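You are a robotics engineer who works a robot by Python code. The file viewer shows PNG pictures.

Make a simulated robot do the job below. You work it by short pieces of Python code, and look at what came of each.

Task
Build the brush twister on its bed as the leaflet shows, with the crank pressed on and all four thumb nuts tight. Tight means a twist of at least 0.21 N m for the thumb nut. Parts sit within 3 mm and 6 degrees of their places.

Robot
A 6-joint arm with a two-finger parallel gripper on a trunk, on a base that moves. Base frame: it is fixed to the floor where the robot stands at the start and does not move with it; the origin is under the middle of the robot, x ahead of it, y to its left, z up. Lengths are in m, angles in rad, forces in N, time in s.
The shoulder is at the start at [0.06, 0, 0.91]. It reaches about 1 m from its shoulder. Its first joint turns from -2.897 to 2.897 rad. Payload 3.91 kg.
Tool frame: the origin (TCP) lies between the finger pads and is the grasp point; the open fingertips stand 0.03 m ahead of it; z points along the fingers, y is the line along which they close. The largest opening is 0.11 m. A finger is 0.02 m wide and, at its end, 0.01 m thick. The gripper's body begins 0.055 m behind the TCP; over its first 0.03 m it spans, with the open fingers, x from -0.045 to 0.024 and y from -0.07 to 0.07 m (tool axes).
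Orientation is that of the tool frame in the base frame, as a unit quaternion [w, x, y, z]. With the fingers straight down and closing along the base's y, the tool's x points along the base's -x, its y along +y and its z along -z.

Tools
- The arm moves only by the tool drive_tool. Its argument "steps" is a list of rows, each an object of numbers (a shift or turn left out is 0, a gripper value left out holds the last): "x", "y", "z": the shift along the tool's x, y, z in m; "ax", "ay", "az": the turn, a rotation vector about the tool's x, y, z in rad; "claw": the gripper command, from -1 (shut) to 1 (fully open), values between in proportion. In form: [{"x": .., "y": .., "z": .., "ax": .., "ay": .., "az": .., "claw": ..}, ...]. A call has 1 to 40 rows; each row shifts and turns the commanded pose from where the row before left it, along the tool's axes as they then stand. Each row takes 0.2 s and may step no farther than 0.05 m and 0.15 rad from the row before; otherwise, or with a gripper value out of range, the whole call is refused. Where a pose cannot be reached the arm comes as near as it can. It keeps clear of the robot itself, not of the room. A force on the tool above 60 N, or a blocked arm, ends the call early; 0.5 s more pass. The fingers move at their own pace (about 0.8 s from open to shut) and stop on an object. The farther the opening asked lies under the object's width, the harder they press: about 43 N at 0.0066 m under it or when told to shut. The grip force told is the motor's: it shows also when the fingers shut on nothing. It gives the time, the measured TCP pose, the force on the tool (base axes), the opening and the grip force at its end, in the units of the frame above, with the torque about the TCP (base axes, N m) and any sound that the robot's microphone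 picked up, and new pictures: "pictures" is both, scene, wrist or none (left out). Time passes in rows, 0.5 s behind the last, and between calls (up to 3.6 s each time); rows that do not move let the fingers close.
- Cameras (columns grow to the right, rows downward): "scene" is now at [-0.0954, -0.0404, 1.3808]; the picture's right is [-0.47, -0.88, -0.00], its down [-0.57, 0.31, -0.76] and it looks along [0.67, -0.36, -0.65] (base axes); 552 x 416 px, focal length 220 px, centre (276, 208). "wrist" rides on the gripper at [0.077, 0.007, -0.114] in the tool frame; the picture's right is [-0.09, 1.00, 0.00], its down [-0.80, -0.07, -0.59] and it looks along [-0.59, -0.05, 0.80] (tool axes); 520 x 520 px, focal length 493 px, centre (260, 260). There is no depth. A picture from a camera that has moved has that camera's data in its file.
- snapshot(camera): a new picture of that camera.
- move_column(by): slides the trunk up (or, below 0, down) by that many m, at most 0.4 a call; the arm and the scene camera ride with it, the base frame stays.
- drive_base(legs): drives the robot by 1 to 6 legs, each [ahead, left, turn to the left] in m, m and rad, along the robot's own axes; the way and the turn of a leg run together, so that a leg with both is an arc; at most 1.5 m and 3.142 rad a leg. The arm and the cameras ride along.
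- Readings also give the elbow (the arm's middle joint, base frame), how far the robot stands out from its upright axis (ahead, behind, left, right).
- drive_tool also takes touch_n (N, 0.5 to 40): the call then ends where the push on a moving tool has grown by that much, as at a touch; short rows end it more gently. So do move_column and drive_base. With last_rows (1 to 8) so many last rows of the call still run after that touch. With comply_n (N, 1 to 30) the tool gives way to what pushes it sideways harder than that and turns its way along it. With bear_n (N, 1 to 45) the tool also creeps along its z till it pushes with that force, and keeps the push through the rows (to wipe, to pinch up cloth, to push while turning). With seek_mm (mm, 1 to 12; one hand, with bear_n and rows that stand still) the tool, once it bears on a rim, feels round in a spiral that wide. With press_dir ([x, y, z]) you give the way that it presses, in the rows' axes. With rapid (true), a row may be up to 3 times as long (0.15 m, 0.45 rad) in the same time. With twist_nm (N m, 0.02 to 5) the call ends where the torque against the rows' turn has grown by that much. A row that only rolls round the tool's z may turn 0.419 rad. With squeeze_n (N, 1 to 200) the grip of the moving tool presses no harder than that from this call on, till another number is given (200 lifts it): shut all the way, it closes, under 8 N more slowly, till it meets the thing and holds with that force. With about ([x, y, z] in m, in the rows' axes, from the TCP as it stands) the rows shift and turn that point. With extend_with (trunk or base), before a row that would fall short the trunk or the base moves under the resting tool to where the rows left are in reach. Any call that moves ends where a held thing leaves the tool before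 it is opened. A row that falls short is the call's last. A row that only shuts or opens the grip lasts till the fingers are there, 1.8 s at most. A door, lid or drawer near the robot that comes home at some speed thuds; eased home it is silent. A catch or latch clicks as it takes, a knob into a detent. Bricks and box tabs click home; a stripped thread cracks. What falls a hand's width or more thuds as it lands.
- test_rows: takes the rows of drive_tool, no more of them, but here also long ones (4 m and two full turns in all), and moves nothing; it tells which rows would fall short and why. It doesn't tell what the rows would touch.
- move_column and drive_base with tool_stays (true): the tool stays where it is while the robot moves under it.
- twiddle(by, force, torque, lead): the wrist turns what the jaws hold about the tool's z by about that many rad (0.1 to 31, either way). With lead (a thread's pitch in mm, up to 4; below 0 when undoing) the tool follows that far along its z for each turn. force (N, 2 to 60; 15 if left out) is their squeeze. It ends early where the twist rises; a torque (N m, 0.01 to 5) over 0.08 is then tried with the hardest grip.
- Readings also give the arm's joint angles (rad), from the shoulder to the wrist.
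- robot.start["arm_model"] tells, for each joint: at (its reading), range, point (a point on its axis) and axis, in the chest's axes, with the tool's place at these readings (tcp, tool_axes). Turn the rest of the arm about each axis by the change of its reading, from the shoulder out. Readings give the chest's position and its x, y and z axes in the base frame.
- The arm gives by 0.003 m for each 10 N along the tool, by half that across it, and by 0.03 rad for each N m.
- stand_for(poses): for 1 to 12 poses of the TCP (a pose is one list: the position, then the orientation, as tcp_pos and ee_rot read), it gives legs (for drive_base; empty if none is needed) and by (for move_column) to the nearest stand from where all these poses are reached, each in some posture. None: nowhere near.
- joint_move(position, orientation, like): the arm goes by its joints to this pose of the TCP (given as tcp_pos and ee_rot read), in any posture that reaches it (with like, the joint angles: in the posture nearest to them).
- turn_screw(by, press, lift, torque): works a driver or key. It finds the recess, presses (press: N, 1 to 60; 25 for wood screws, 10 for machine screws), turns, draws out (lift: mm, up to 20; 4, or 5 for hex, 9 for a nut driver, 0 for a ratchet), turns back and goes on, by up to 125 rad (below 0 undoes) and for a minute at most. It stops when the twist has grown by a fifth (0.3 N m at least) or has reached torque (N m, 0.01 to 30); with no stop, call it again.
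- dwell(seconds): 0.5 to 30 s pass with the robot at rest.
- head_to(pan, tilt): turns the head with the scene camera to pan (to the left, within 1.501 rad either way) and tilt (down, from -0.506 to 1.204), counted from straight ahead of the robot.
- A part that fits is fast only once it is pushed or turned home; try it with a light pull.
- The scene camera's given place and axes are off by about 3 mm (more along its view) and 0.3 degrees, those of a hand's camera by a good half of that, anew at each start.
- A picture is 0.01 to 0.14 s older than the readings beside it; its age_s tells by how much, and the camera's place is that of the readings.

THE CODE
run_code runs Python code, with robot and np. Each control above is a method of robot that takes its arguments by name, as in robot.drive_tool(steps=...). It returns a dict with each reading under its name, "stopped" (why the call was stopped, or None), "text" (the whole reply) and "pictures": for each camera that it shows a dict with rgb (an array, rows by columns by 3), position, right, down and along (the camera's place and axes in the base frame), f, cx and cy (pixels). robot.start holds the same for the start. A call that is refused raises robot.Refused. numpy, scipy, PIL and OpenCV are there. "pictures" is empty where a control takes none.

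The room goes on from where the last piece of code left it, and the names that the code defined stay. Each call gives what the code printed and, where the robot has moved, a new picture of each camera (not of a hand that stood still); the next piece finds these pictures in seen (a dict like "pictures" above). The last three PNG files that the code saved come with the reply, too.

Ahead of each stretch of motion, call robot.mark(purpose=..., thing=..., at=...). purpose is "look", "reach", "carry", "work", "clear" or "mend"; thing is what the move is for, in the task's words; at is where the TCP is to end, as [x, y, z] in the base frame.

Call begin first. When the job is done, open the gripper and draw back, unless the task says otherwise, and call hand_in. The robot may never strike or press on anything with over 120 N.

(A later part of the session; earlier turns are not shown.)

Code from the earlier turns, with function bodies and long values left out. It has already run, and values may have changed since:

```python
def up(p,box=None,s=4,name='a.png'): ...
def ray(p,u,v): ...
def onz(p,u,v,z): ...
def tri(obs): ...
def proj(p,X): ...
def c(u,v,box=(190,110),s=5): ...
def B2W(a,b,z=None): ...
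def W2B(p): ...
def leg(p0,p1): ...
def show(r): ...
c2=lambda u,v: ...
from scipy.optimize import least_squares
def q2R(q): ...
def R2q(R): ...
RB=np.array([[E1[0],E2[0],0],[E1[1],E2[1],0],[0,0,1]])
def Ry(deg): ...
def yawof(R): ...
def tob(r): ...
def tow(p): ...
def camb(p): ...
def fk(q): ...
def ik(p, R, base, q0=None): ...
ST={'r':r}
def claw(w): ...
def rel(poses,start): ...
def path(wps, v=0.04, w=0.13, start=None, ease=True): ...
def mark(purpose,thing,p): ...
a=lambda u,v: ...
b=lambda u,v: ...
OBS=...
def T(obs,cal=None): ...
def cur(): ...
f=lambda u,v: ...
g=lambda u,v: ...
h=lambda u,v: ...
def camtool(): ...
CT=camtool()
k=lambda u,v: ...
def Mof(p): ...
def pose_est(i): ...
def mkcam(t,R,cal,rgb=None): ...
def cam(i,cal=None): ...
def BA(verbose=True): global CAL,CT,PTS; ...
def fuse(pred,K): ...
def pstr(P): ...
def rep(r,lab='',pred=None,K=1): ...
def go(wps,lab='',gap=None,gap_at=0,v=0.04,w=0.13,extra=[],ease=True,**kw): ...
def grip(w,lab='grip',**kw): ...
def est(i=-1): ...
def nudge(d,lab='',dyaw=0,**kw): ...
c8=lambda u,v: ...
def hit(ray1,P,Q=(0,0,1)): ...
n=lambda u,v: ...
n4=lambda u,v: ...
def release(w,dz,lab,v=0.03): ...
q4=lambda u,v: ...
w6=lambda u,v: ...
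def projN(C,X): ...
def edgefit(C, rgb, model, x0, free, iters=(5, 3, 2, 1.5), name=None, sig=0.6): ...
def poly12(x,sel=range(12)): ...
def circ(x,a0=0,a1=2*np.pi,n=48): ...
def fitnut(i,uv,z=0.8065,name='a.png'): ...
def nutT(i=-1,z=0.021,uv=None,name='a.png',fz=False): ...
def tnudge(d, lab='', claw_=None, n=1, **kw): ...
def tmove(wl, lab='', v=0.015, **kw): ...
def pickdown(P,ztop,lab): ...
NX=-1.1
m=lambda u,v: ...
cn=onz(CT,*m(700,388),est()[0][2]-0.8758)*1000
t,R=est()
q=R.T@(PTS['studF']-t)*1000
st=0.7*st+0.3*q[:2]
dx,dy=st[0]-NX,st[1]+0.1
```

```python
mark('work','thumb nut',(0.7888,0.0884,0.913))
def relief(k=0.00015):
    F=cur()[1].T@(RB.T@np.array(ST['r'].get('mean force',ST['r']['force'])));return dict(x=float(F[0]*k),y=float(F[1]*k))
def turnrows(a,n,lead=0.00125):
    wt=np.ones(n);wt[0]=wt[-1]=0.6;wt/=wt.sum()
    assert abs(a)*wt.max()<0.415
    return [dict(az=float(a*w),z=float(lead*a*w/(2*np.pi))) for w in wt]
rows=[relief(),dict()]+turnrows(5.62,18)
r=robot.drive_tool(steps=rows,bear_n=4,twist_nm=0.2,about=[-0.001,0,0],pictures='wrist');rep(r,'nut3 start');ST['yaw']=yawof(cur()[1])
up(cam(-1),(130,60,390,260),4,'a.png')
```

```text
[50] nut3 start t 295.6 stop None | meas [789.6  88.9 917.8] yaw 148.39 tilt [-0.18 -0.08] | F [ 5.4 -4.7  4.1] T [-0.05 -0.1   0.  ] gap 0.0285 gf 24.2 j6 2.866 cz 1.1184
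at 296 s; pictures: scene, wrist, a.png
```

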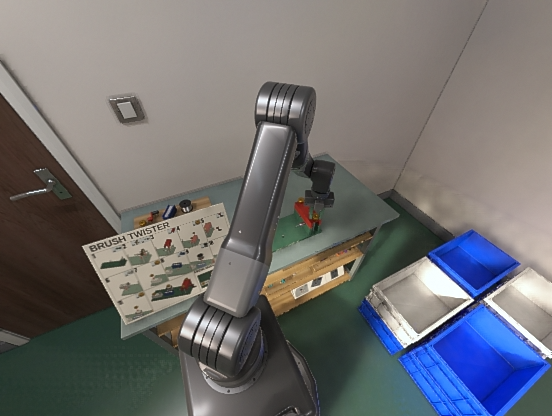

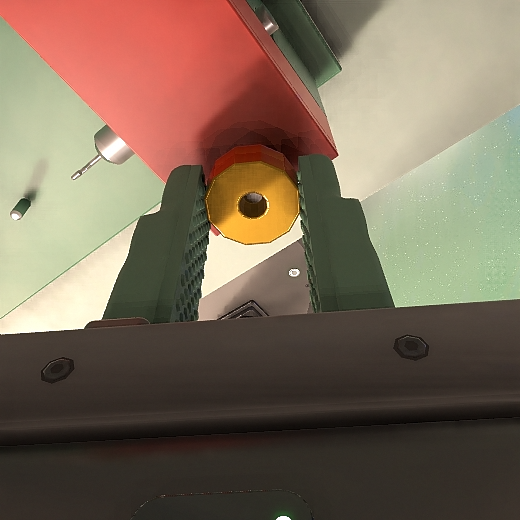

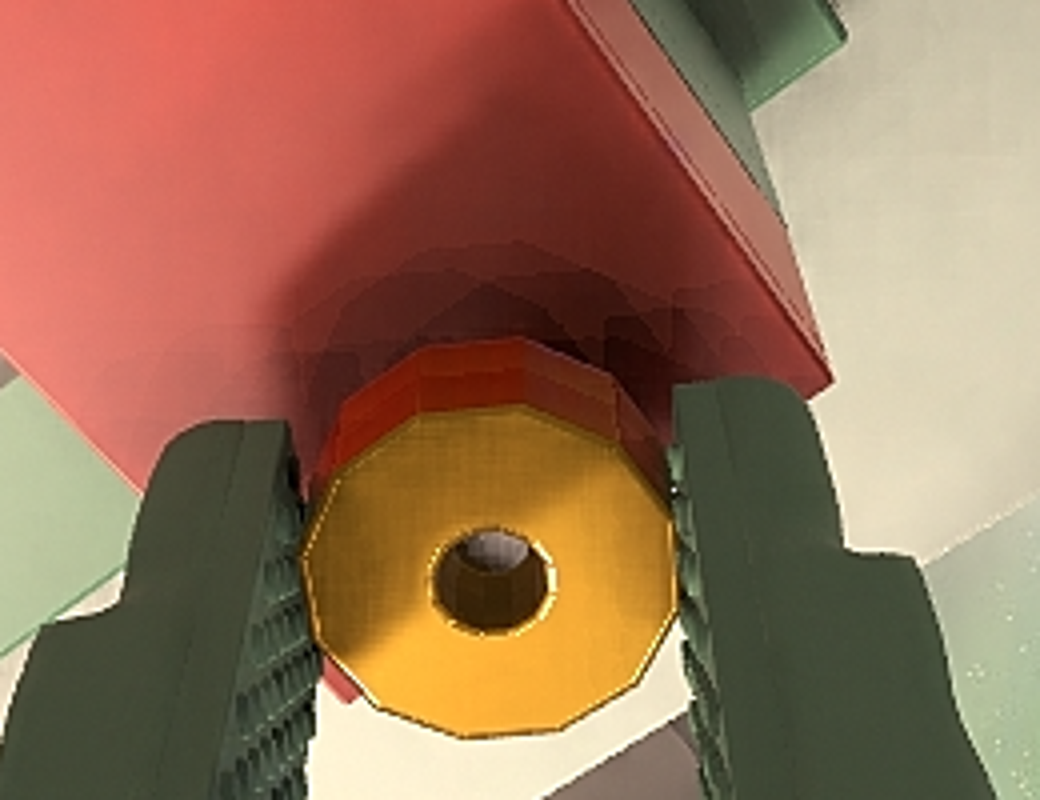

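```python
rl=relief();print(rl)
rows=[{'claw':claw(0.040)},dict(x=rl['x']-0.001,y=rl['y'],z=-0.0012)]+turnrows(-5.76,16,0)
r=robot.drive_tool(steps=rows,pictures='wrist');rep(r,'nut3 back');ST['yaw']=yawof(cur()[1])
x=nutT(z=0.0195)
print(PTS['studF']*1000)
```

```text
{'x': -0.00018006321368478674, 'y': 0.0010568391596968451}
[51] nut3 back t 300.7 stop None | meas [789.9  87.9 918.1] yaw 118.52 tilt [-0.04  0.39] | F [ 0.   0.6 -0.6] T [0.01 0.01 0.01] gap 0.0404 gf 0.0 j6 -2.909 cz 1.1184
nut in tool [-0.739  -0.1051 19.5   ] vertex 14.7 R 14.84 res 0.27
[788.8684  88.3348 890.9329]
at 301 s; pictures: scene, wrist, a.png
```

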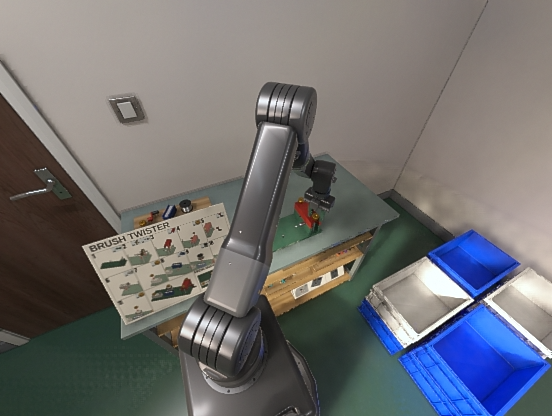

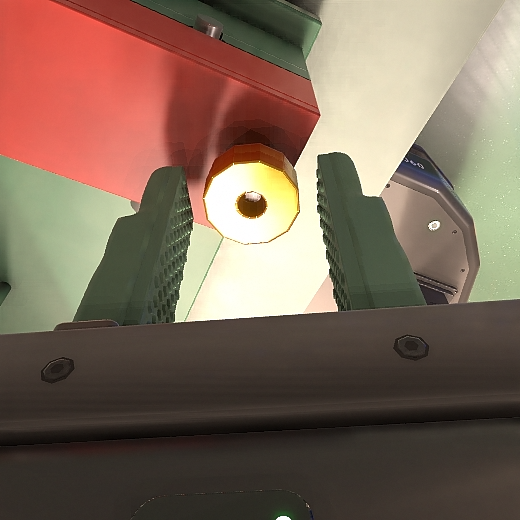

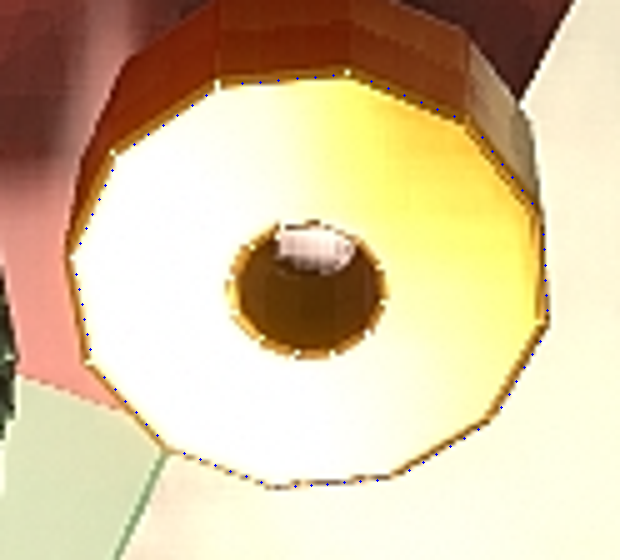

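```python
def stroke(a=5.76,n=16,back=True,pre=None,lab='stroke',sq=12):
    rows=([pre] if pre else [])+[{'claw':-1}]+turnrows(a,n)
    r=robot.drive_tool(steps=rows,squeeze_n=sq,twist_nm=0.12,pictures='wrist');rep(r,lab);ST['yaw']=yawof(cur()[1])
    if r['stopped']: return True
    if back:
        rl=relief(0.00008)
        r=robot.drive_tool(steps=[{'claw':claw(0.038)},]+[dict(t_,**(rl if k==0 else {})) for k,t_ in enumerate(turnrows(-a,n,0))],pictures='wrist');rep(r,lab+' back');ST['yaw']=yawof(cur()[1])
    return False
for k in range(2):
    if stroke(pre=dict(x=-0.0007) if k==0 else None): break
x=nutT(z=0.0195)
```

```text
[52] stroke t 305.7 stop None | meas [789.2  87.1 916.4] yaw 147.82 tilt [-0.18  0.09] | F [ 0.6 -1.4  0.7] T [-0.04 -0.13  0.03] gap 0.0286 gf 11.3 j6 2.871 cz 1.1184
[53] stroke back t 309.9 stop None | meas [789.2  87.3 916.6] yaw 118.45 tilt [0.03 0.18] | F [-0.6  0.4 -0.5] T [-0.01 -0.02  0.  ] gap 0.0378 gf 0.0 j6 -2.904 cz 1.1184
[54] stroke t 314.9 stop None | meas [789.7  88.1 915. ] yaw 148.11 tilt [ 0.2  -0.06] | F [ 1.1 -0.7 -0.1] T [0.05 0.06 0.02] gap 0.0288 gf 12.3 j6 2.864 cz 1.1183
[55] stroke back t 319.4 stop None | meas [788.   87.  914.5] yaw 118.29 tilt [0.19 0.17] | F [-0.2 -0.1  0.4] T [-0.02 -0.03  0.04] gap 0.0378 gf 0.1 j6 -2.902 cz 1.1184
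nut in tool [ 0.7382 -0.4324 19.5   ] vertex 14.3 R 14.46 res 0.11
at 319 s; pictures: scene, wrist, a.png
```

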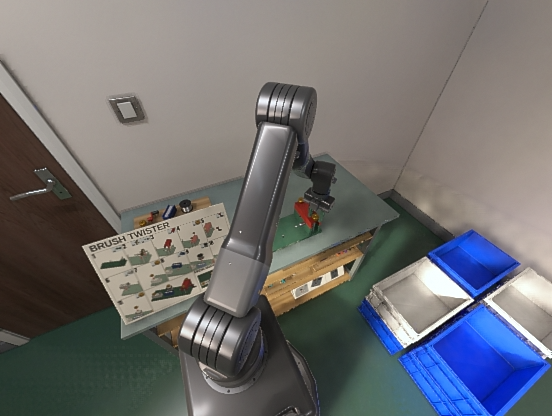

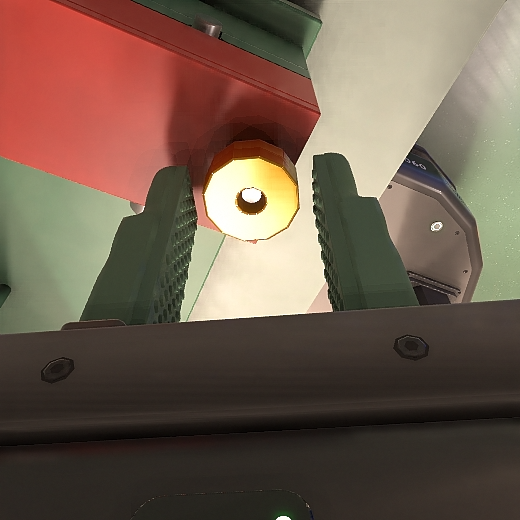

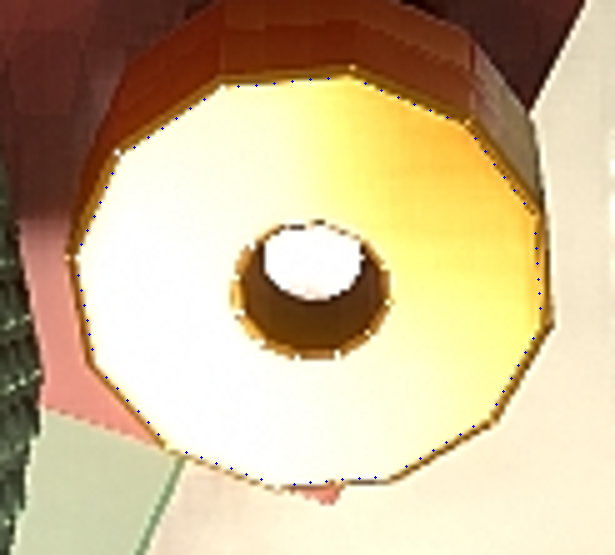

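```python
for k in range(3):
    if stroke(): break
up(cam(-1),(130,60,390,260),4,'a.png')
```

```text
[56] stroke t 324.0 stop None | meas [788.6  87.7 913.7] yaw 148.15 tilt [0.02 0.02] | F [ 0.1 -0.9  0.5] T [-0.02 -0.05  0.  ] gap 0.0286 gf 11.5 j6 2.866 cz 1.1183
[57] stroke back t 328.1 stop None | meas [787.6  87.4 913.6] yaw 118.42 tilt [0.06 0.13] | F [-0.4  0.3  0.9] T [-0.01  0.06 -0.03] gap 0.0378 gf 0.2 j6 -2.902 cz 1.1184
[58] stroke t 331.2 stop stopped in row 10: the torque grew by the amount asked; the commanded pose is now the measured one | meas [788.   87.1 912.7] yaw -24.73 tilt [ 0.37 -0.33] | F [-1.1 -2.5 -0.6] T [-0.01  0.01  0.  ] gap 0.0287 gf 11.3 j6 -0.405 cz 1.1183
   > stopped in row 10: the torque grew by the amount asked; the commanded pose is now the measured one
at 331 s; pictures: scene, wrist, a.png
```

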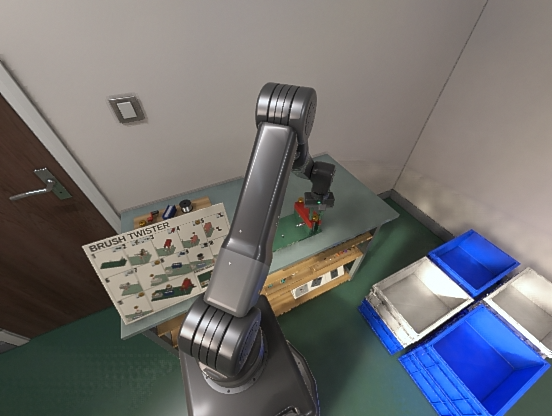

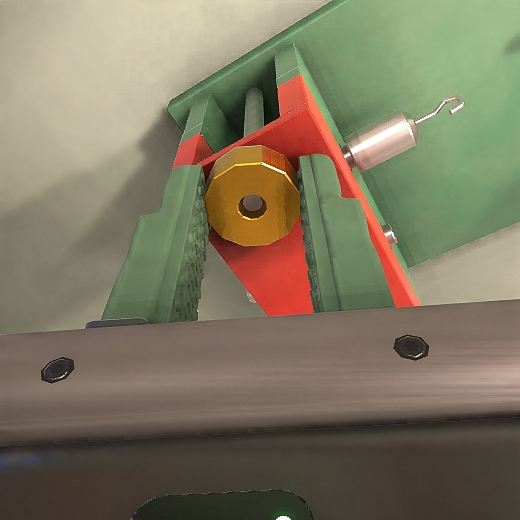

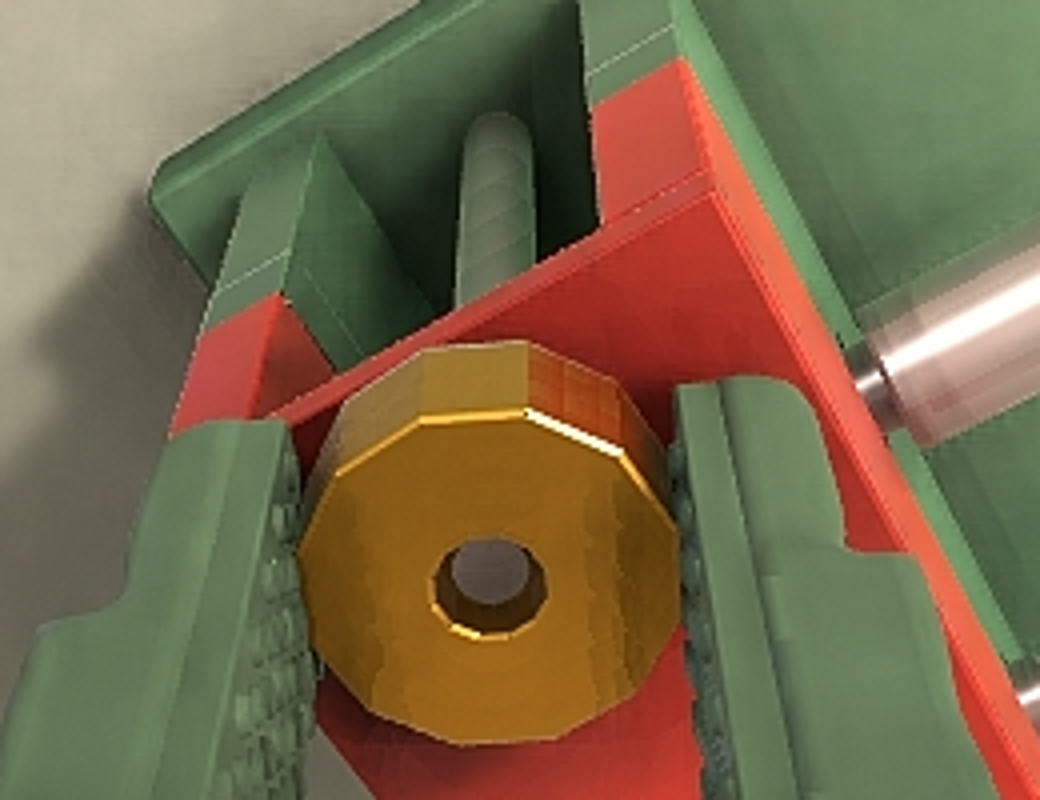

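```python
def snug(target=0.29,lab='snug',maxn=14):
    r=robot.drive_tool(steps=[dict(relief(0.0001),claw=-1)],squeeze_n=43);tz=0;step=0.06;hist=[(0,0)];tot=0
    for k in range(maxn):
        r=robot.drive_tool(steps=[dict(az=step/2),dict(az=step/2)],twist_nm=0.4);tot+=step
        tz=r['wrist_torque'][2];print('  turned %.3f'%tot,'Tz',tz,'gap',r['finger_gap'],'gf',r['gripper_force'],'j6',r['joint angles'][6],r['stopped'],[l for l in r['text'].split('\n') if 'sound' in l or 'heard' in l])
        if tz>=target or r['stopped']: break
        step=0.06 if tz<0.12 else (0.035 if tz<0.22 else 0.02)
    r=robot.dwell(seconds=0.5);rep(r,lab);ST['yaw']=yawof(cur()[1]);return r
r=snug()
```

```text
turned 0.060 Tz 0.13 gap 0.0281 gf 41.2 j6 -0.353 None []
  turned 0.095 Tz 0.14 gap 0.0281 gf 41.3 j6 -0.321 None []
  turned 0.130 Tz 0.19 gap 0.0281 gf 40.6 j6 -0.286 None []
  turned 0.165 Tz 0.21 gap 0.0281 gf 40.5 j6 -0.25 None []
  turned 0.200 Tz 0.21 gap 0.0281 gf 40.8 j6 -0.213 None []
  turned 0.235 Tz 0.21 gap 0.0281 gf 40.9 j6 -0.176 None []
  turned 0.270 Tz 0.23 gap 0.0281 gf 40.7 j6 -0.148 None []
  turned 0.290 Tz 0.22 gap 0.0281 gf 41.1 j6 -0.127 None []
  turned 0.310 Tz 0.19 gap 0.0281 gf 41.2 j6 -0.105 None []
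  turned 0.345 Tz 0.21 gap 0.0281 gf 40.9 j6 -0.07 None []
  turned 0.380 Tz 0.22 gap 0.0281 gf 41.0 j6 -0.035 None []
  turned 0.400 Tz 0.22 gap 0.0281 gf 40.4 j6 -0.016 None []
  turned 0.420 Tz 0.24 gap 0.0281 gf 41.5 j6 0.003 None []
  turned 0.440 Tz 0.24 gap 0.0281 gf 40.6 j6 0.023 None []
[59] snug t 340.8 stop None | meas [788.   87.9 913.3] yaw -49.31 tilt [ 0.33 -0.4 ] | F [-2.6 -2.  -0.1] T [-0.22 -0.01  0.19] gap 0.0281 gf 40.8 j6 0.028 cz 1.1184
   > mean force: [-3.43, 0.82, 0.3]
at 341 s; pictures: scene, wrist
```

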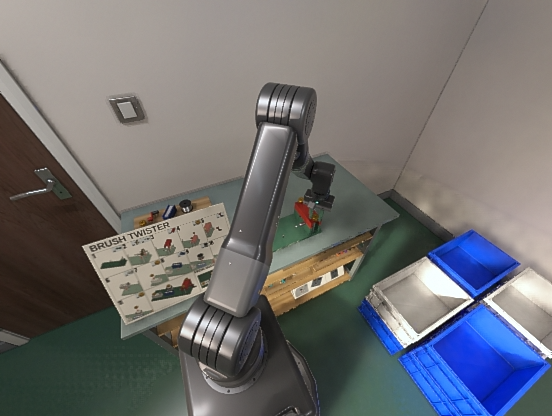

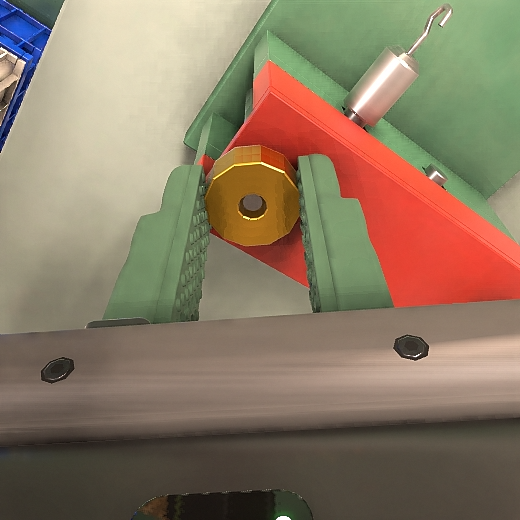

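```python
def snug(target=0.31,lab='snug',maxn=8,first=0.3,close=True):
    if close: r=robot.drive_tool(steps=[dict(relief(0.0001),claw=-1)],squeeze_n=43)
    step=first;tot=0
    for k in range(maxn):
        n=max(2,int(np.ceil(step/0.08)));rows=turnrows(step,n);rows[0].update(relief(0.0001))
        r=robot.drive_tool(steps=rows,twist_nm=0.4);tot+=step;ST['r']=r;ST['cmd']=None
        tz=r['wrist_torque'][2];print('  turned %.3f'%tot,'Tz',tz,'F',r['force'],'gap',r['finger_gap'],'gf',r['gripper_force'],'j6',r['joint angles'][6],r['stopped'],[l for l in r['text'].split('\n') if 'sound' in l or 'heard' in l])
        if tz>=target or r['stopped']: break
        step=float(np.clip((target+0.01-tz)/0.25,0.08,0.4))
    rep(r,lab);ST['yaw']=yawof(cur()[1]);return r
r=snug(close=False,first=0.25)
```

```text
turned 0.250 Tz 0.29 F [-3.1, 0.1, -0.4] gap 0.0281 gf 41.3 j6 0.278 None []
  turned 0.370 Tz 0.29 F [-2.3, -2.3, -0.1] gap 0.0281 gf 40.6 j6 0.405 None []
  turned 0.490 Tz 0.33 F [-1.4, -3.1, -0.3] gap 0.0281 gf 40.9 j6 0.518 None []
[60] snug t 343.3 stop None | meas [788.   88.4 913.1] yaw -76.99 tilt [ 0.23 -0.61] | F [ 1.1 -3.2 -0.3] T [-0.16  0.08  0.33] gap 0.0281 gf 40.9 j6 0.518 cz 1.1184
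at 343 s; pictures: scene, wrist
```

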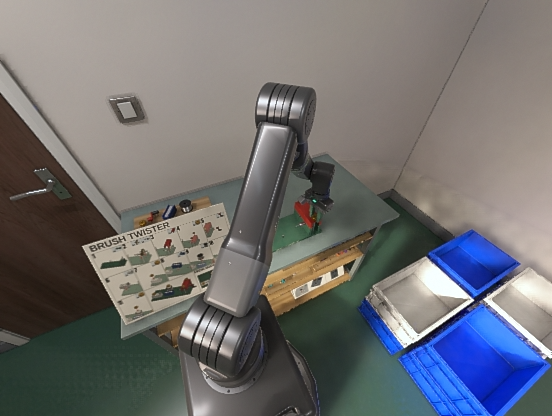

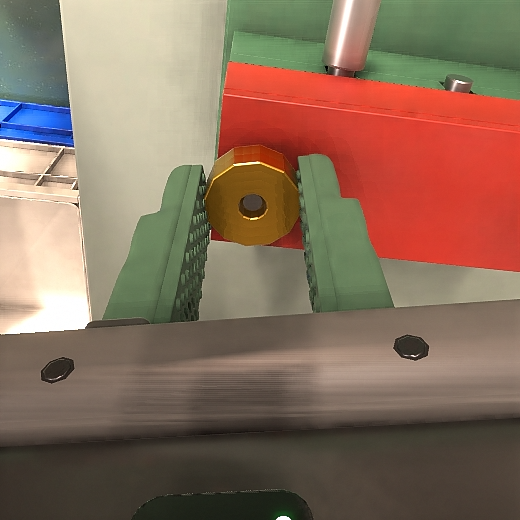

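```python
mark('reach','rear thumb nut',(0.7883,0.2047,0.913))
r=robot.drive_tool(steps=[{'claw':claw(0.044)}]);ST['r']=r;ST['cmd']=None
p0=cur()[0]
r=go([((p0[0],p0[1]+0.002,0.945),-78),((0.7883,0.146,0.955),-84),((0.7883,0.2027,0.945),-89),((0.7883,0.2047,0.914),-89)],'rear nut',v=0.03)
x=nutT(z=cur()[0][2]-0.8945)
```

```text
[61] rear nut t 346.4 stop None | meas [787.8 205.2 911. ] yaw -88.60 tilt [-0.1   0.04] | F [ 0.5 -0.2 -0.2] T [-0.05  0.01  0.01] gap 0.0442 gf 0.0 j6 0.852 cz 1.119
    aim [788.3 204.7 914. ] yaw -89.00 tilt [0. 0.]
nut in tool [-0.3713 -0.877  17.0946] vertex 14.7 R 15.08 res 0.22
at 346 s; pictures: scene, wrist, a.png
```

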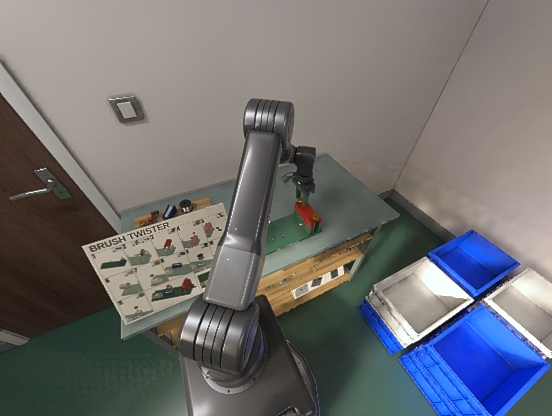

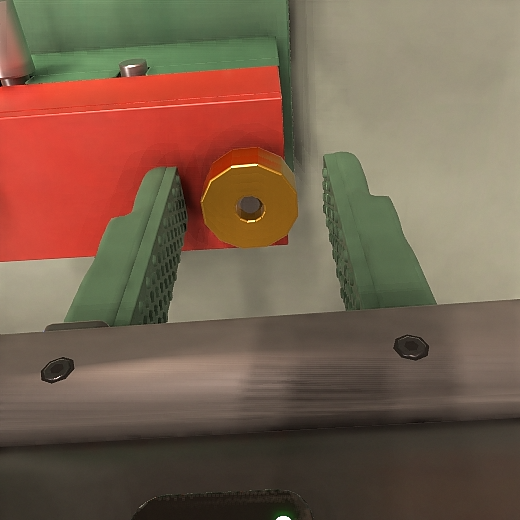

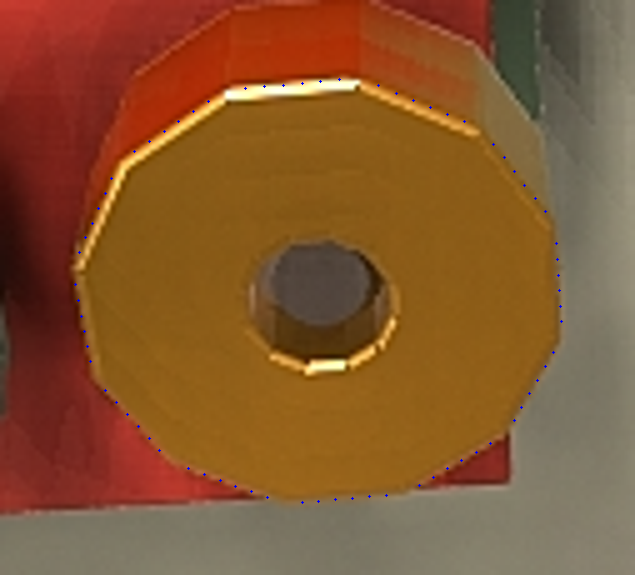

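```python
mark('work','rear thumb nut',(0.7883,0.2047,0.912))
r=tnudge((-0.4,-0.7,0),'rear grip',claw_=0,squeeze_n=43)
r=snug(close=False,first=0.08,target=0.30,maxn=5)
```

```text
[62] rear grip t 347.5 stop None | meas [788.8 205.4 911.7] yaw -88.56 tilt [-0.3   0.16] | F [-2.1 -0.8  0.9] T [0.04 0.03 0.01] gap 0.0283 gf 42.9 j6 0.85 cz 1.119
    aim [788.3 204.4 911.6] yaw -88.68 tilt [-0.08  0.03]
  turned 0.080 Tz 0.31 F [-2.5, 1.3, -0.2] gap 0.0283 gf 42.5 j6 0.913 None []
[63] snug t 348.2 stop None | meas [788.7 204.9 911.4] yaw -92.40 tilt [-0.3   0.24] | F [-2.7 -0.8 -0.2] T [ 0.04 -0.04  0.31] gap 0.0283 gf 42.5 j6 0.913 cz 1.119
at 348 s; pictures: scene, wrist
```

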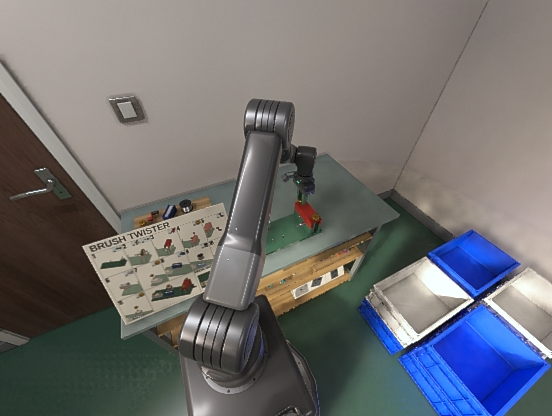

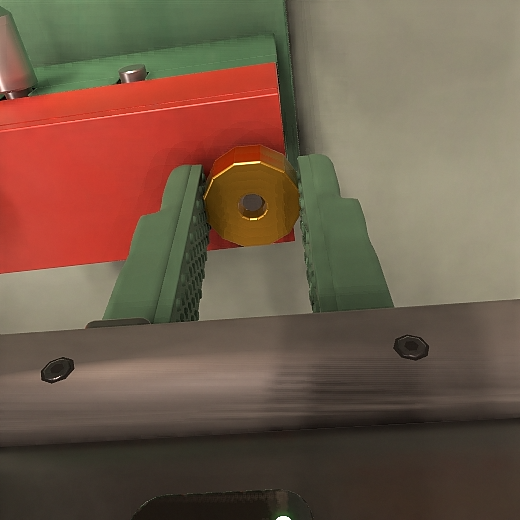

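```python
mark('clear','rear thumb nut',(0.7885,0.205,0.955))
r=release(0.06,0.042,'rear left')
up(cam(5),(195,170,295,290),9,'a.png');up(cam(4),(328,198,400,274),13,'b.png')
```

```text
[64] rear left t 350.0 stop None | meas [788.  204.9 954. ] yaw -93.44 tilt [0.01 0.14] | F [-0.9  1.1 -0.3] T [ 0.03 -0.02 -0.03] gap 0.0601 gf 0.1 j6 0.932 cz 1.1189
    aim [788.7 204.9 953.4] yaw -92.40 tilt [-0. -0.]
at 350 s; pictures: scene, wrist, a.png, b.png
```

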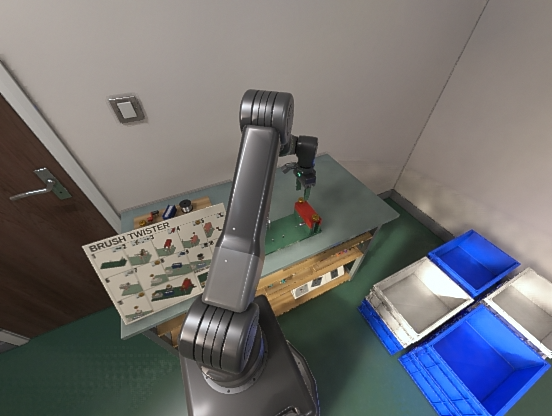

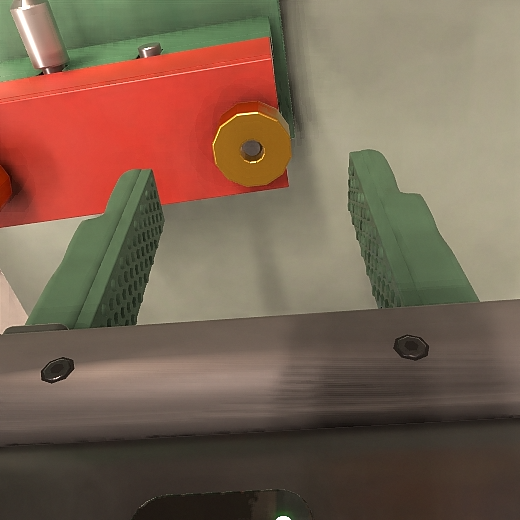

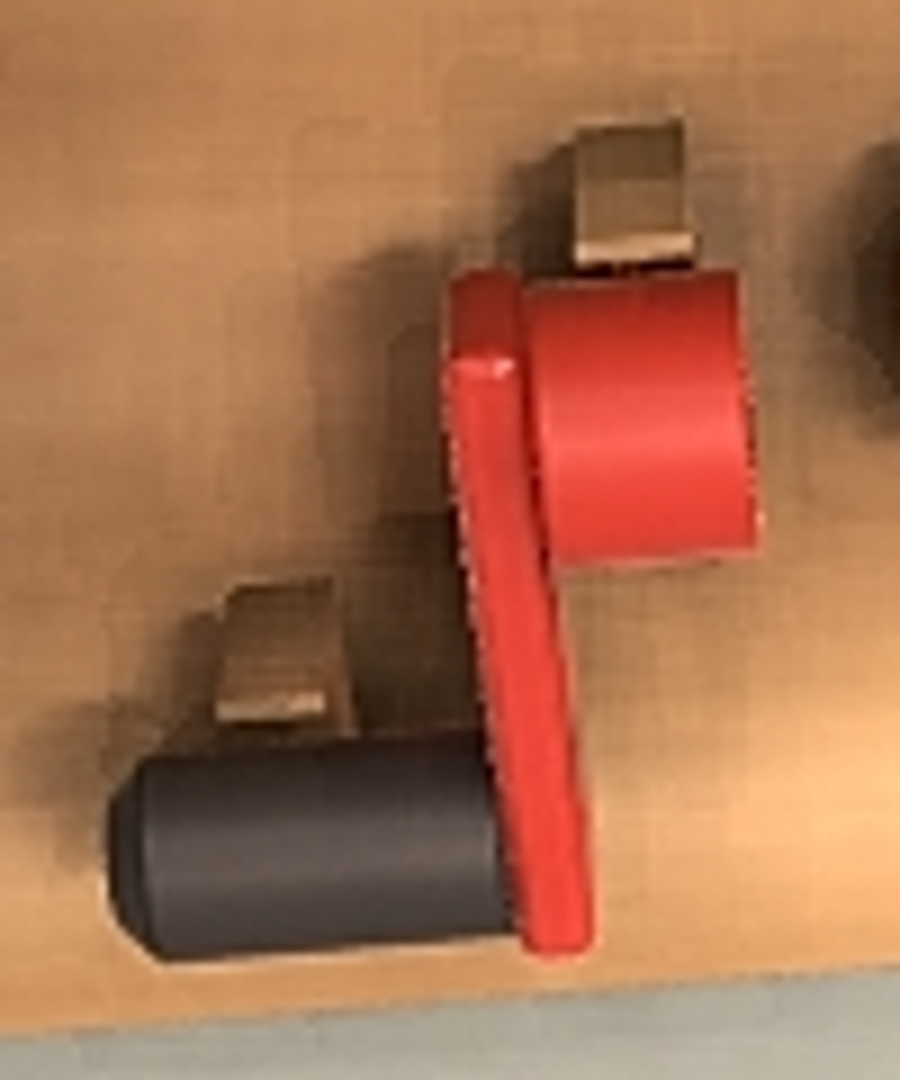

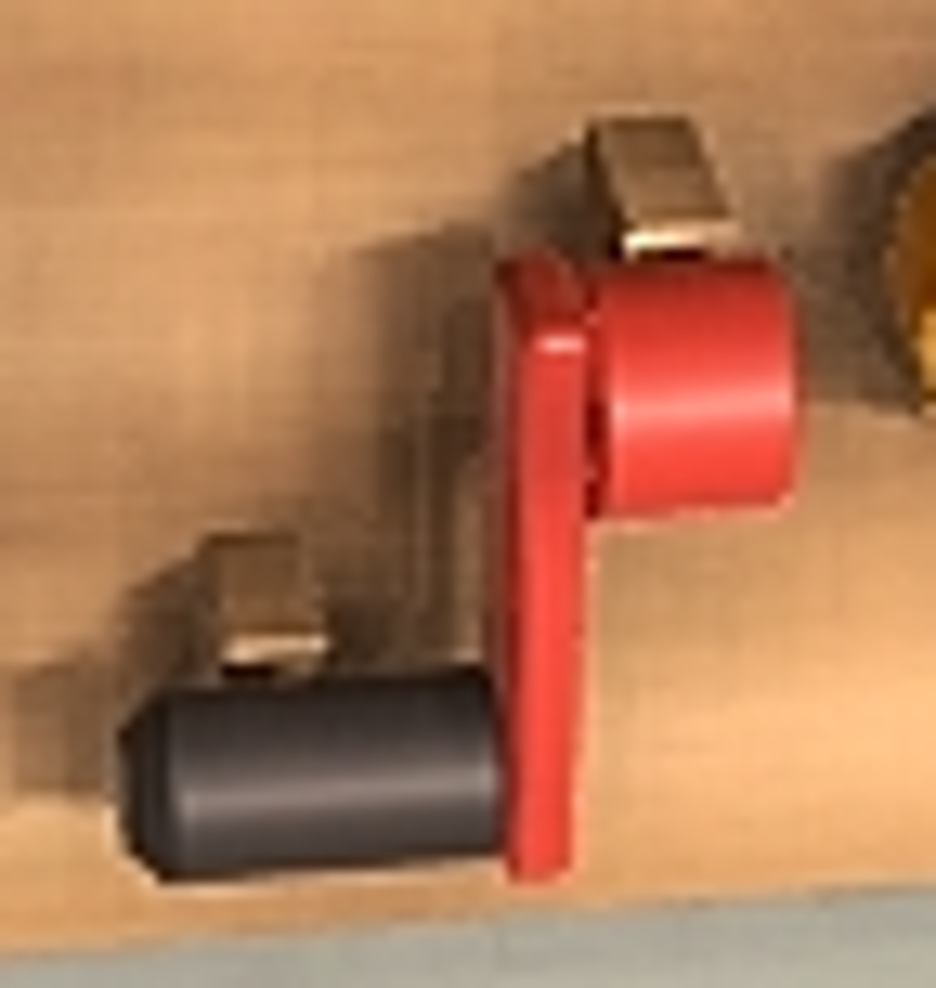

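```python
a5=lambda u,v:(5,195+u/9,170+v/9);a4=lambda u,v:(4,328+u/13,198+v/13);a0=lambda u,v:(0,u/6,60+v/6)
CR=dict(arm_near_top=[a5(483,366),a4(556,343),a0(672,790)],arm_far_top=[a5(560,955),a4(540,882),a0(1000,975)],
 prong1_top=[a5(636,250),a4(680,238),a0(697,690)],prong2_top=[a5(272,708),a4(274,650),a0(825,972)],
 prong1_base=[a5(576,128),a4(592,120)],hub_face=[a5(750,412),a4(785,385),a0(800,705)],handle_end=[a5(112,862),a4(128,785)])
for k_,o in CR.items():
    x,e=T(o);print(k_,x*1000,e*1000)
zc=0.806
print([np.round(onz(cam(5),*a5(*uv)[1:],zc)*1000,1) for uv in [(738,272),(760,547),(530,420),(140,760),(165,962),(505,832),(110,862)]])
print('far prongs W0',[np.round(onz(cam(0),*a0(*uv)[1:],zc)*1000,1) for uv in [(697,690),(862,790),(825,972),(950,1040)]])
```

```text
arm_near_top [144.5065 460.8607 811.8815] [0.1 0.1 0. ]
arm_far_top [143.7049 511.877  811.3562] [0.6 0.6 0.7]
prong1_top [133.7343 457.0422 804.2969] [0.  0.2 0.2]
prong2_top [163.7347 493.3197 802.8746] [0.2 0.4 0.5]
prong1_base [137.6831 455.2213 789.1204] [0.1 0.1]
hub_face [126.1058 469.0219 807.056 ] [0.7 0.5 0.6]
handle_end [176.4042 500.8113 810.1916] [0.1 0.1]
[array([126.9, 458.4, 806. ]), array([126.9, 480.8, 806. ]), array([142.2, 468.8, 806. ]), array([173.7, 495. , 806. ]), array([174.7, 513.8, 806. ]), array([147.6, 504.1, 806. ]), array([177.4, 504. , 806. ])]
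far prongs W0 [array([132.6, 456.8, 806. ]), array([132.3, 481.9, 806. ]), array([161.2, 492.5, 806. ]), array([160.3, 512.6, 806. ])]
at 350 s; pictures: none, as the robot has not moved
```

```python
ST['yaw']=-93
mark('reach','crank',(0.1484,0.486,0.827))
r=go([((0.72,0.26,0.98),-70),((0.45,0.42,0.96),15),((0.19,0.482,0.91),84),((0.1484,0.486,0.868),90)],'crank above',gap=0.072,w=0.14)
up(cam(-1),(110,20,410,280),4,'a.png')
```

```text
[65] crank above t 356.2 stop None | meas [151.5 489.8 867.7] yaw 89.72 tilt [ 0.26 -0.23] | F [-1.   0.  -0.5] T [ 0.01 -0.   -0.02] gap 0.0722 gf 0.0 j6 -1.232 cz 1.1205
    aim [148.4 486.  868. ] yaw 90.00 tilt [0. 0.]
at 356 s; pictures: scene, wrist, a.png
```

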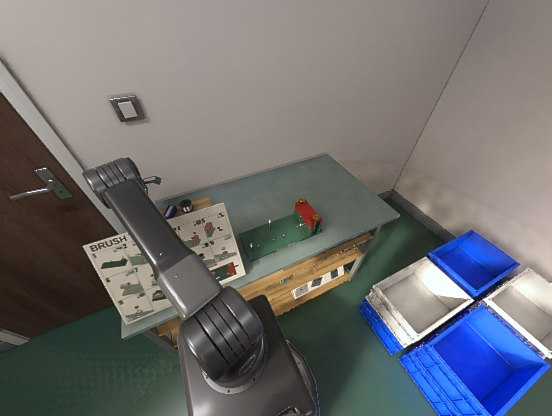

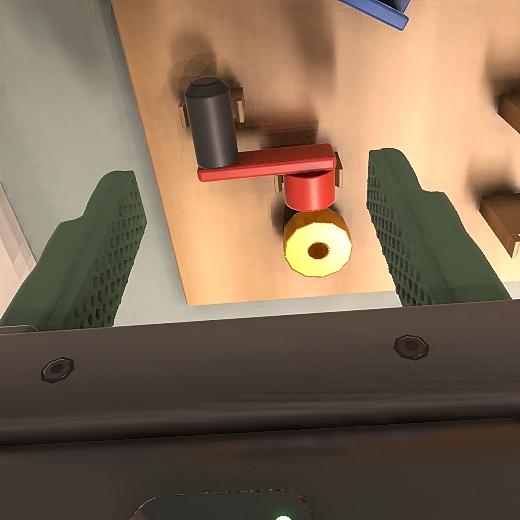

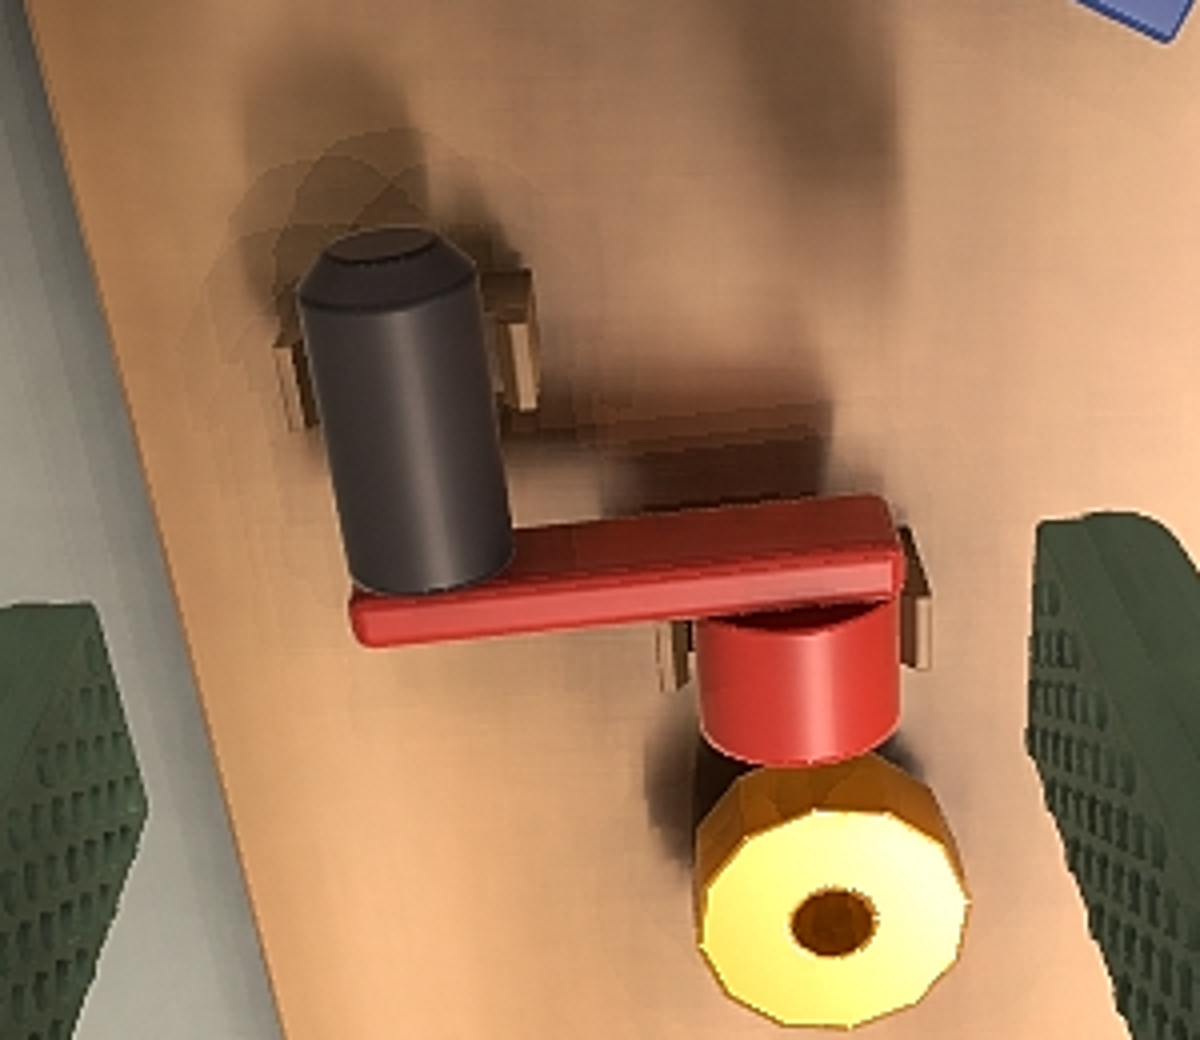

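```python
m=lambda u,v:(65,110+u/4,20+v/4)
OBS['nut1'].append(m(835,922));OBS['trayc'].append((65,188.3,305.7))
OBS.update(pH1=[m(924,597),a5(579,255)],pH2=[m(925,668),a5(693,249)],pK1=[m(518,323),a5(220,714)],pK2=[m(528,410),a5(323,703)],
 armN=[m(895,572),a5(483,366),a4(556,343),a0(672,790)],armF=[m(357,622),a5(560,950),a4(540,878),a0(1000,975)])
BA(False)
for k_ in('nut1','trayc','pH1','pH2','pK1','pK2','armN','armF'):print(k_,PTS[k_]*1000)
print(pstr(est()))
C=cam(65)
print('far prong',[np.round(onz(C,*m(*uv)[1:],PTS['pK2'][2])*1000,1) for uv in [(282,347),(297,430)]])
# hub: tangent planes from two views give the axis
def plane(i,p1,p2):
    o,d1=ray(cam(i),*p1);_,d2=ray(cam(i),*p2);n=np.cross(d1,d2);n/=np.linalg.norm(n);return o,n
def cyl(lines,x0):
    P=[plane(*l) for l in lines]
    def res(x): return [abs((np.array([x0[0],x[0],x[1]])-o)@n)-x[2] for o,n in P]
    s=least_squares(res,x0[1:]);return s.x*1000,s.fun*1000
print('hub',cyl([(65,m(696,640)[1:],m(701,730)[1:]),(65,m(897,605)[1:],m(900,720)[1:]),(5,a5(530,282)[1:],a5(738,271)[1:]),(5,a5(556,562)[1:],a5(760,547)[1:])],[0.134,0.469,0.805,0.01]))
print('handle',cyl([(65,m(299,300)[1:],m(349,565)[1:]),(65,m(476,275)[1:],m(514,548)[1:]),(5,a5(145,757)[1:],a5(485,732)[1:]),(5,a5(165,963)[1:],a5(515,935)[1:])],[0.16,0.504,0.805,0.008]))
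```

```text
cal mm/mrad [-1.1481  2.5421  1.4856 -4.2571  2.2592  2.265 ] finger [-0.5217  0.9271 -0.3215] cost 65.18131593831262 489
nut1 [100.717  466.9134 805.1288]
trayc [ 58.1722 534.2754 786.0295]
pH1 [137.8815 457.1697 803.8242]
pH2 [130.1798 457.1346 804.1534]
pK1 [167.9936 493.652  802.6127]
pK2 [159.9871 493.6152 802.7334]
armN [144.6976 460.8815 811.8248]
armF [143.9889 511.6342 811.0369]
[150.9 489.9 867.8] yaw 89.73 tilt [ 0.25 -0.22]
far prong [array([167.9, 515.3, 802.7]), array([160.1, 515.4, 802.7])]
hub (array([469.817 , 804.9495,   9.8212]), array([ 0.0918,  0.0891, -0.0869, -0.094 ]))
handle (array([504.3793, 805.6594,   7.7879]), array([ 0.0974,  0.091 , -0.0895, -0.0989]))
at 356 s; pictures: none, as the robot has not moved
```

```python
ST['cmd']=est()
r=go([((0.149,0.4861,0.85),90),((0.149,0.4861,0.827),90)],'crank down',v=0.012)
up(cam(-1),(90,60,420,320),4,'a.png')
```

```text
[66] crank down t 357.8 stop None | meas [149.  484.5 825.9] yaw 89.71 tilt [-0.22 -0.1 ] | F [-0.   0.9 -0.2] T [-0.04  0.    0.  ] gap 0.0722 gf 0.1 j6 -1.232 cz 1.1206
    aim [149.  486.1 827. ] yaw 90.00 tilt [0. 0.]
at 358 s; pictures: scene, wrist, a.png
```

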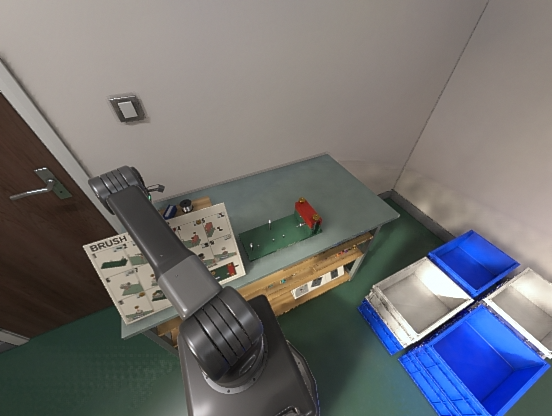

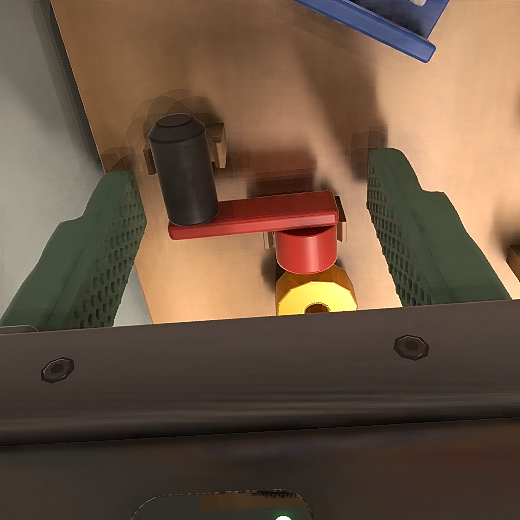

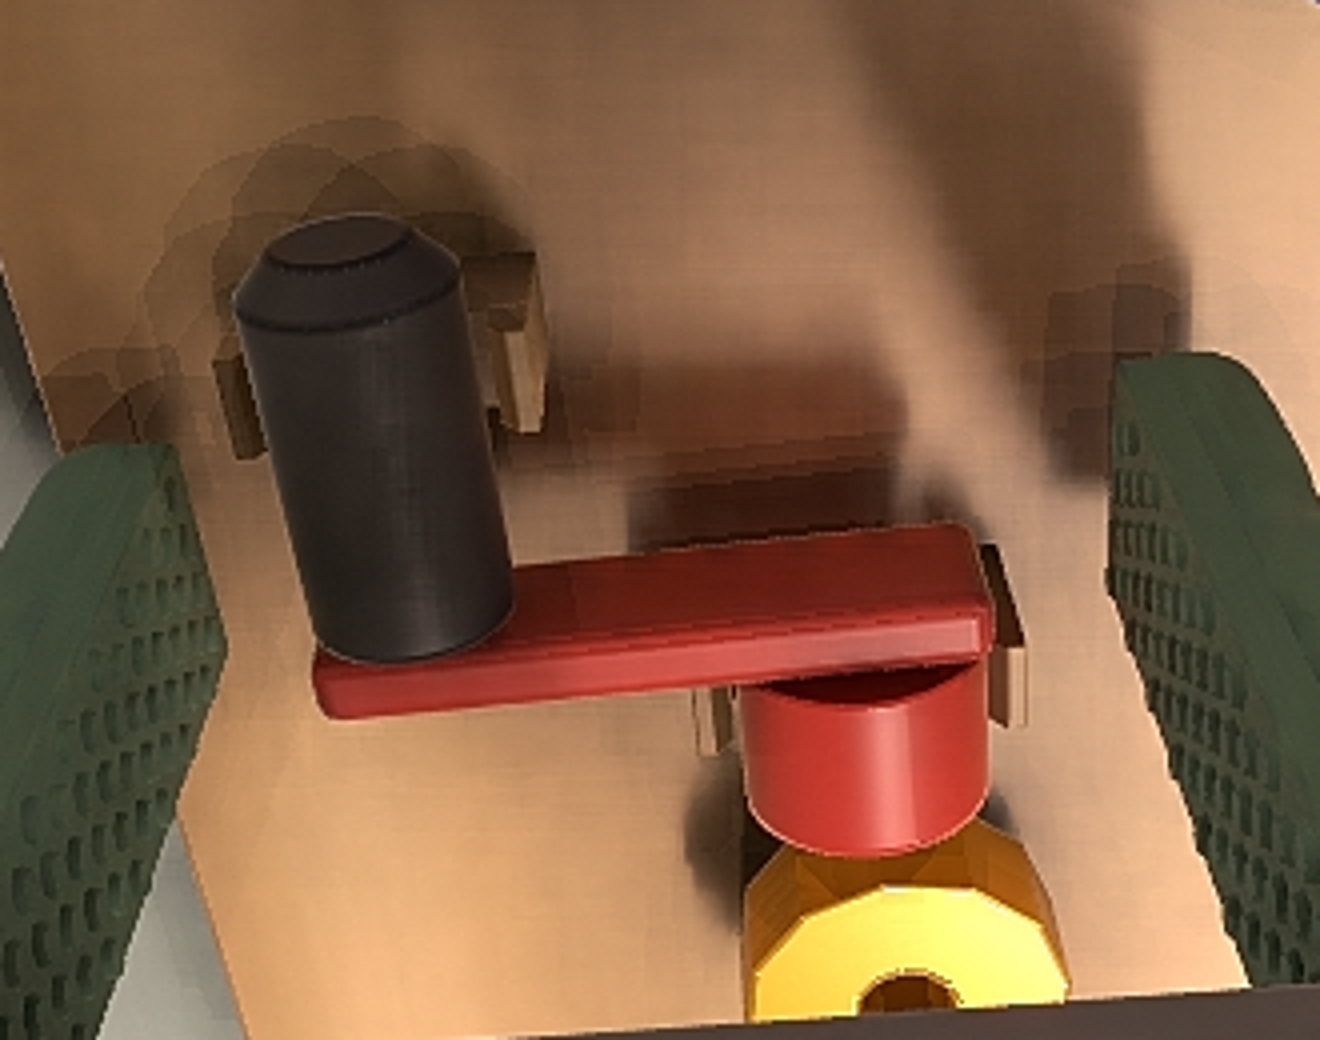

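```python
m=lambda u,v:(66,90+u/4,60+v/4)
OBS['pH1'].append(m(1015,647));OBS['pH2'].append(m(1018,726));OBS['pK1'].append(m(513,331));OBS['pK2'].append(m(530,431));OBS['nut1'].append(m(910,1008))
OBS['nut1'].pop()
BA(False);t,R=est();print(pstr((t,R)))
for k_ in('pH1','pH2','pK1','pK2'):print(k_,PTS[k_]*1000,R.T@(PTS[k_]-t)*1000)
print('far prong',onz(CT,*m(243,459)[1:],(R.T@(PTS['pK2']-t))[2])*1000)
zh=t[2]-0.805
print([np.round(onz(CT,*m(*uv)[1:],zh)*1000,1) for uv in [(988,700),(743,730),(988,785),(750,810),(234,300),(316,630),(461,270),(515,600)]])
print([np.round(onz(CT,*m(*uv)[1:],zh-0.007)*1000,1) for uv in [(330,718),(980,658),(520,648),(980,610)]])
```

```text
cal mm/mrad [-1.1841  2.5543  1.4404 -4.1686  2.5844  2.3133] finger [-0.5213  0.933  -0.3241] cost 66.44417256213971 503
[148.9 485.3 826. ] yaw 89.71 tilt [-0.22 -0.1 ]
pH1 [137.9038 456.9775 803.9239] [-10.9062  28.3427  22.1273]
pH2 [130.2759 456.8276 804.1978] [-18.5328  28.533   21.8406]
pK1 [167.9929 493.4133 802.771 ] [18.9931 -8.2516 23.1916]
pK2 [160.0146 493.324  802.8599] [11.0156 -8.1209 23.0889]
far prong [ 10.7229 -30.0806  23.0889]
[array([-15.1,  26. ,  21. ]), array([-16.1,   6. ,  21. ]), array([-23.6,  26. ,  21. ]), array([-24.4,   6. ,  21. ]), array([ 24. , -27.4,  21. ]), array([ -3.5, -27. ,  21. ]), array([ 24.7, -11. ,  21. ]), array([ -2.2, -11. ,  21. ])]
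[array([ -7.3, -25.7,  14. ]), array([-6.5, 24.5, 14. ]), array([ -2.3, -10.1,  14. ]), array([-2.2, 24.5, 14. ])]
at 358 s; pictures: none, as the robot has not moved
```

```python
mark('work','crank',(0.149,0.486,0.826))
ST['cmd']=est()
r=tnudge((0,-0.5,0),'crank grip',claw_=0,squeeze_n=10)
if r['finger_gap']<0.0545:
    r=grip(0,'crank hard',squeeze_n=43)
up(cam(-1),(90,60,420,320),4,'a.png')
```

```text
[67] crank grip t 359.9 stop None | meas [149.9 486.5 826.3] yaw 89.74 tilt [ 0.09 -0.16] | F [-0.  -0.3  1. ] T [-0.04 -0.01 -0.02] gap 0.0517 gf 12.1 j6 -1.232 cz 1.1206
    aim [148.9 485.8 826. ] yaw 89.71 tilt [-0.22 -0.1 ]
[68] crank hard t 360.4 stop None | meas [149.7 486.3 826.3] yaw 89.79 tilt [-0.07 -0.22] | F [0.2 1.1 0.1] T [-0.06 -0.03  0.01] gap 0.0509 gf 42.8 j6 -1.232 cz 1.1205
    aim [149.4 486.2 826.1] yaw 89.72 tilt [-0.07 -0.13]
   > mean force: [-0.08, -0.15, 0.53]
at 360 s; pictures: scene, wrist, a.png
```

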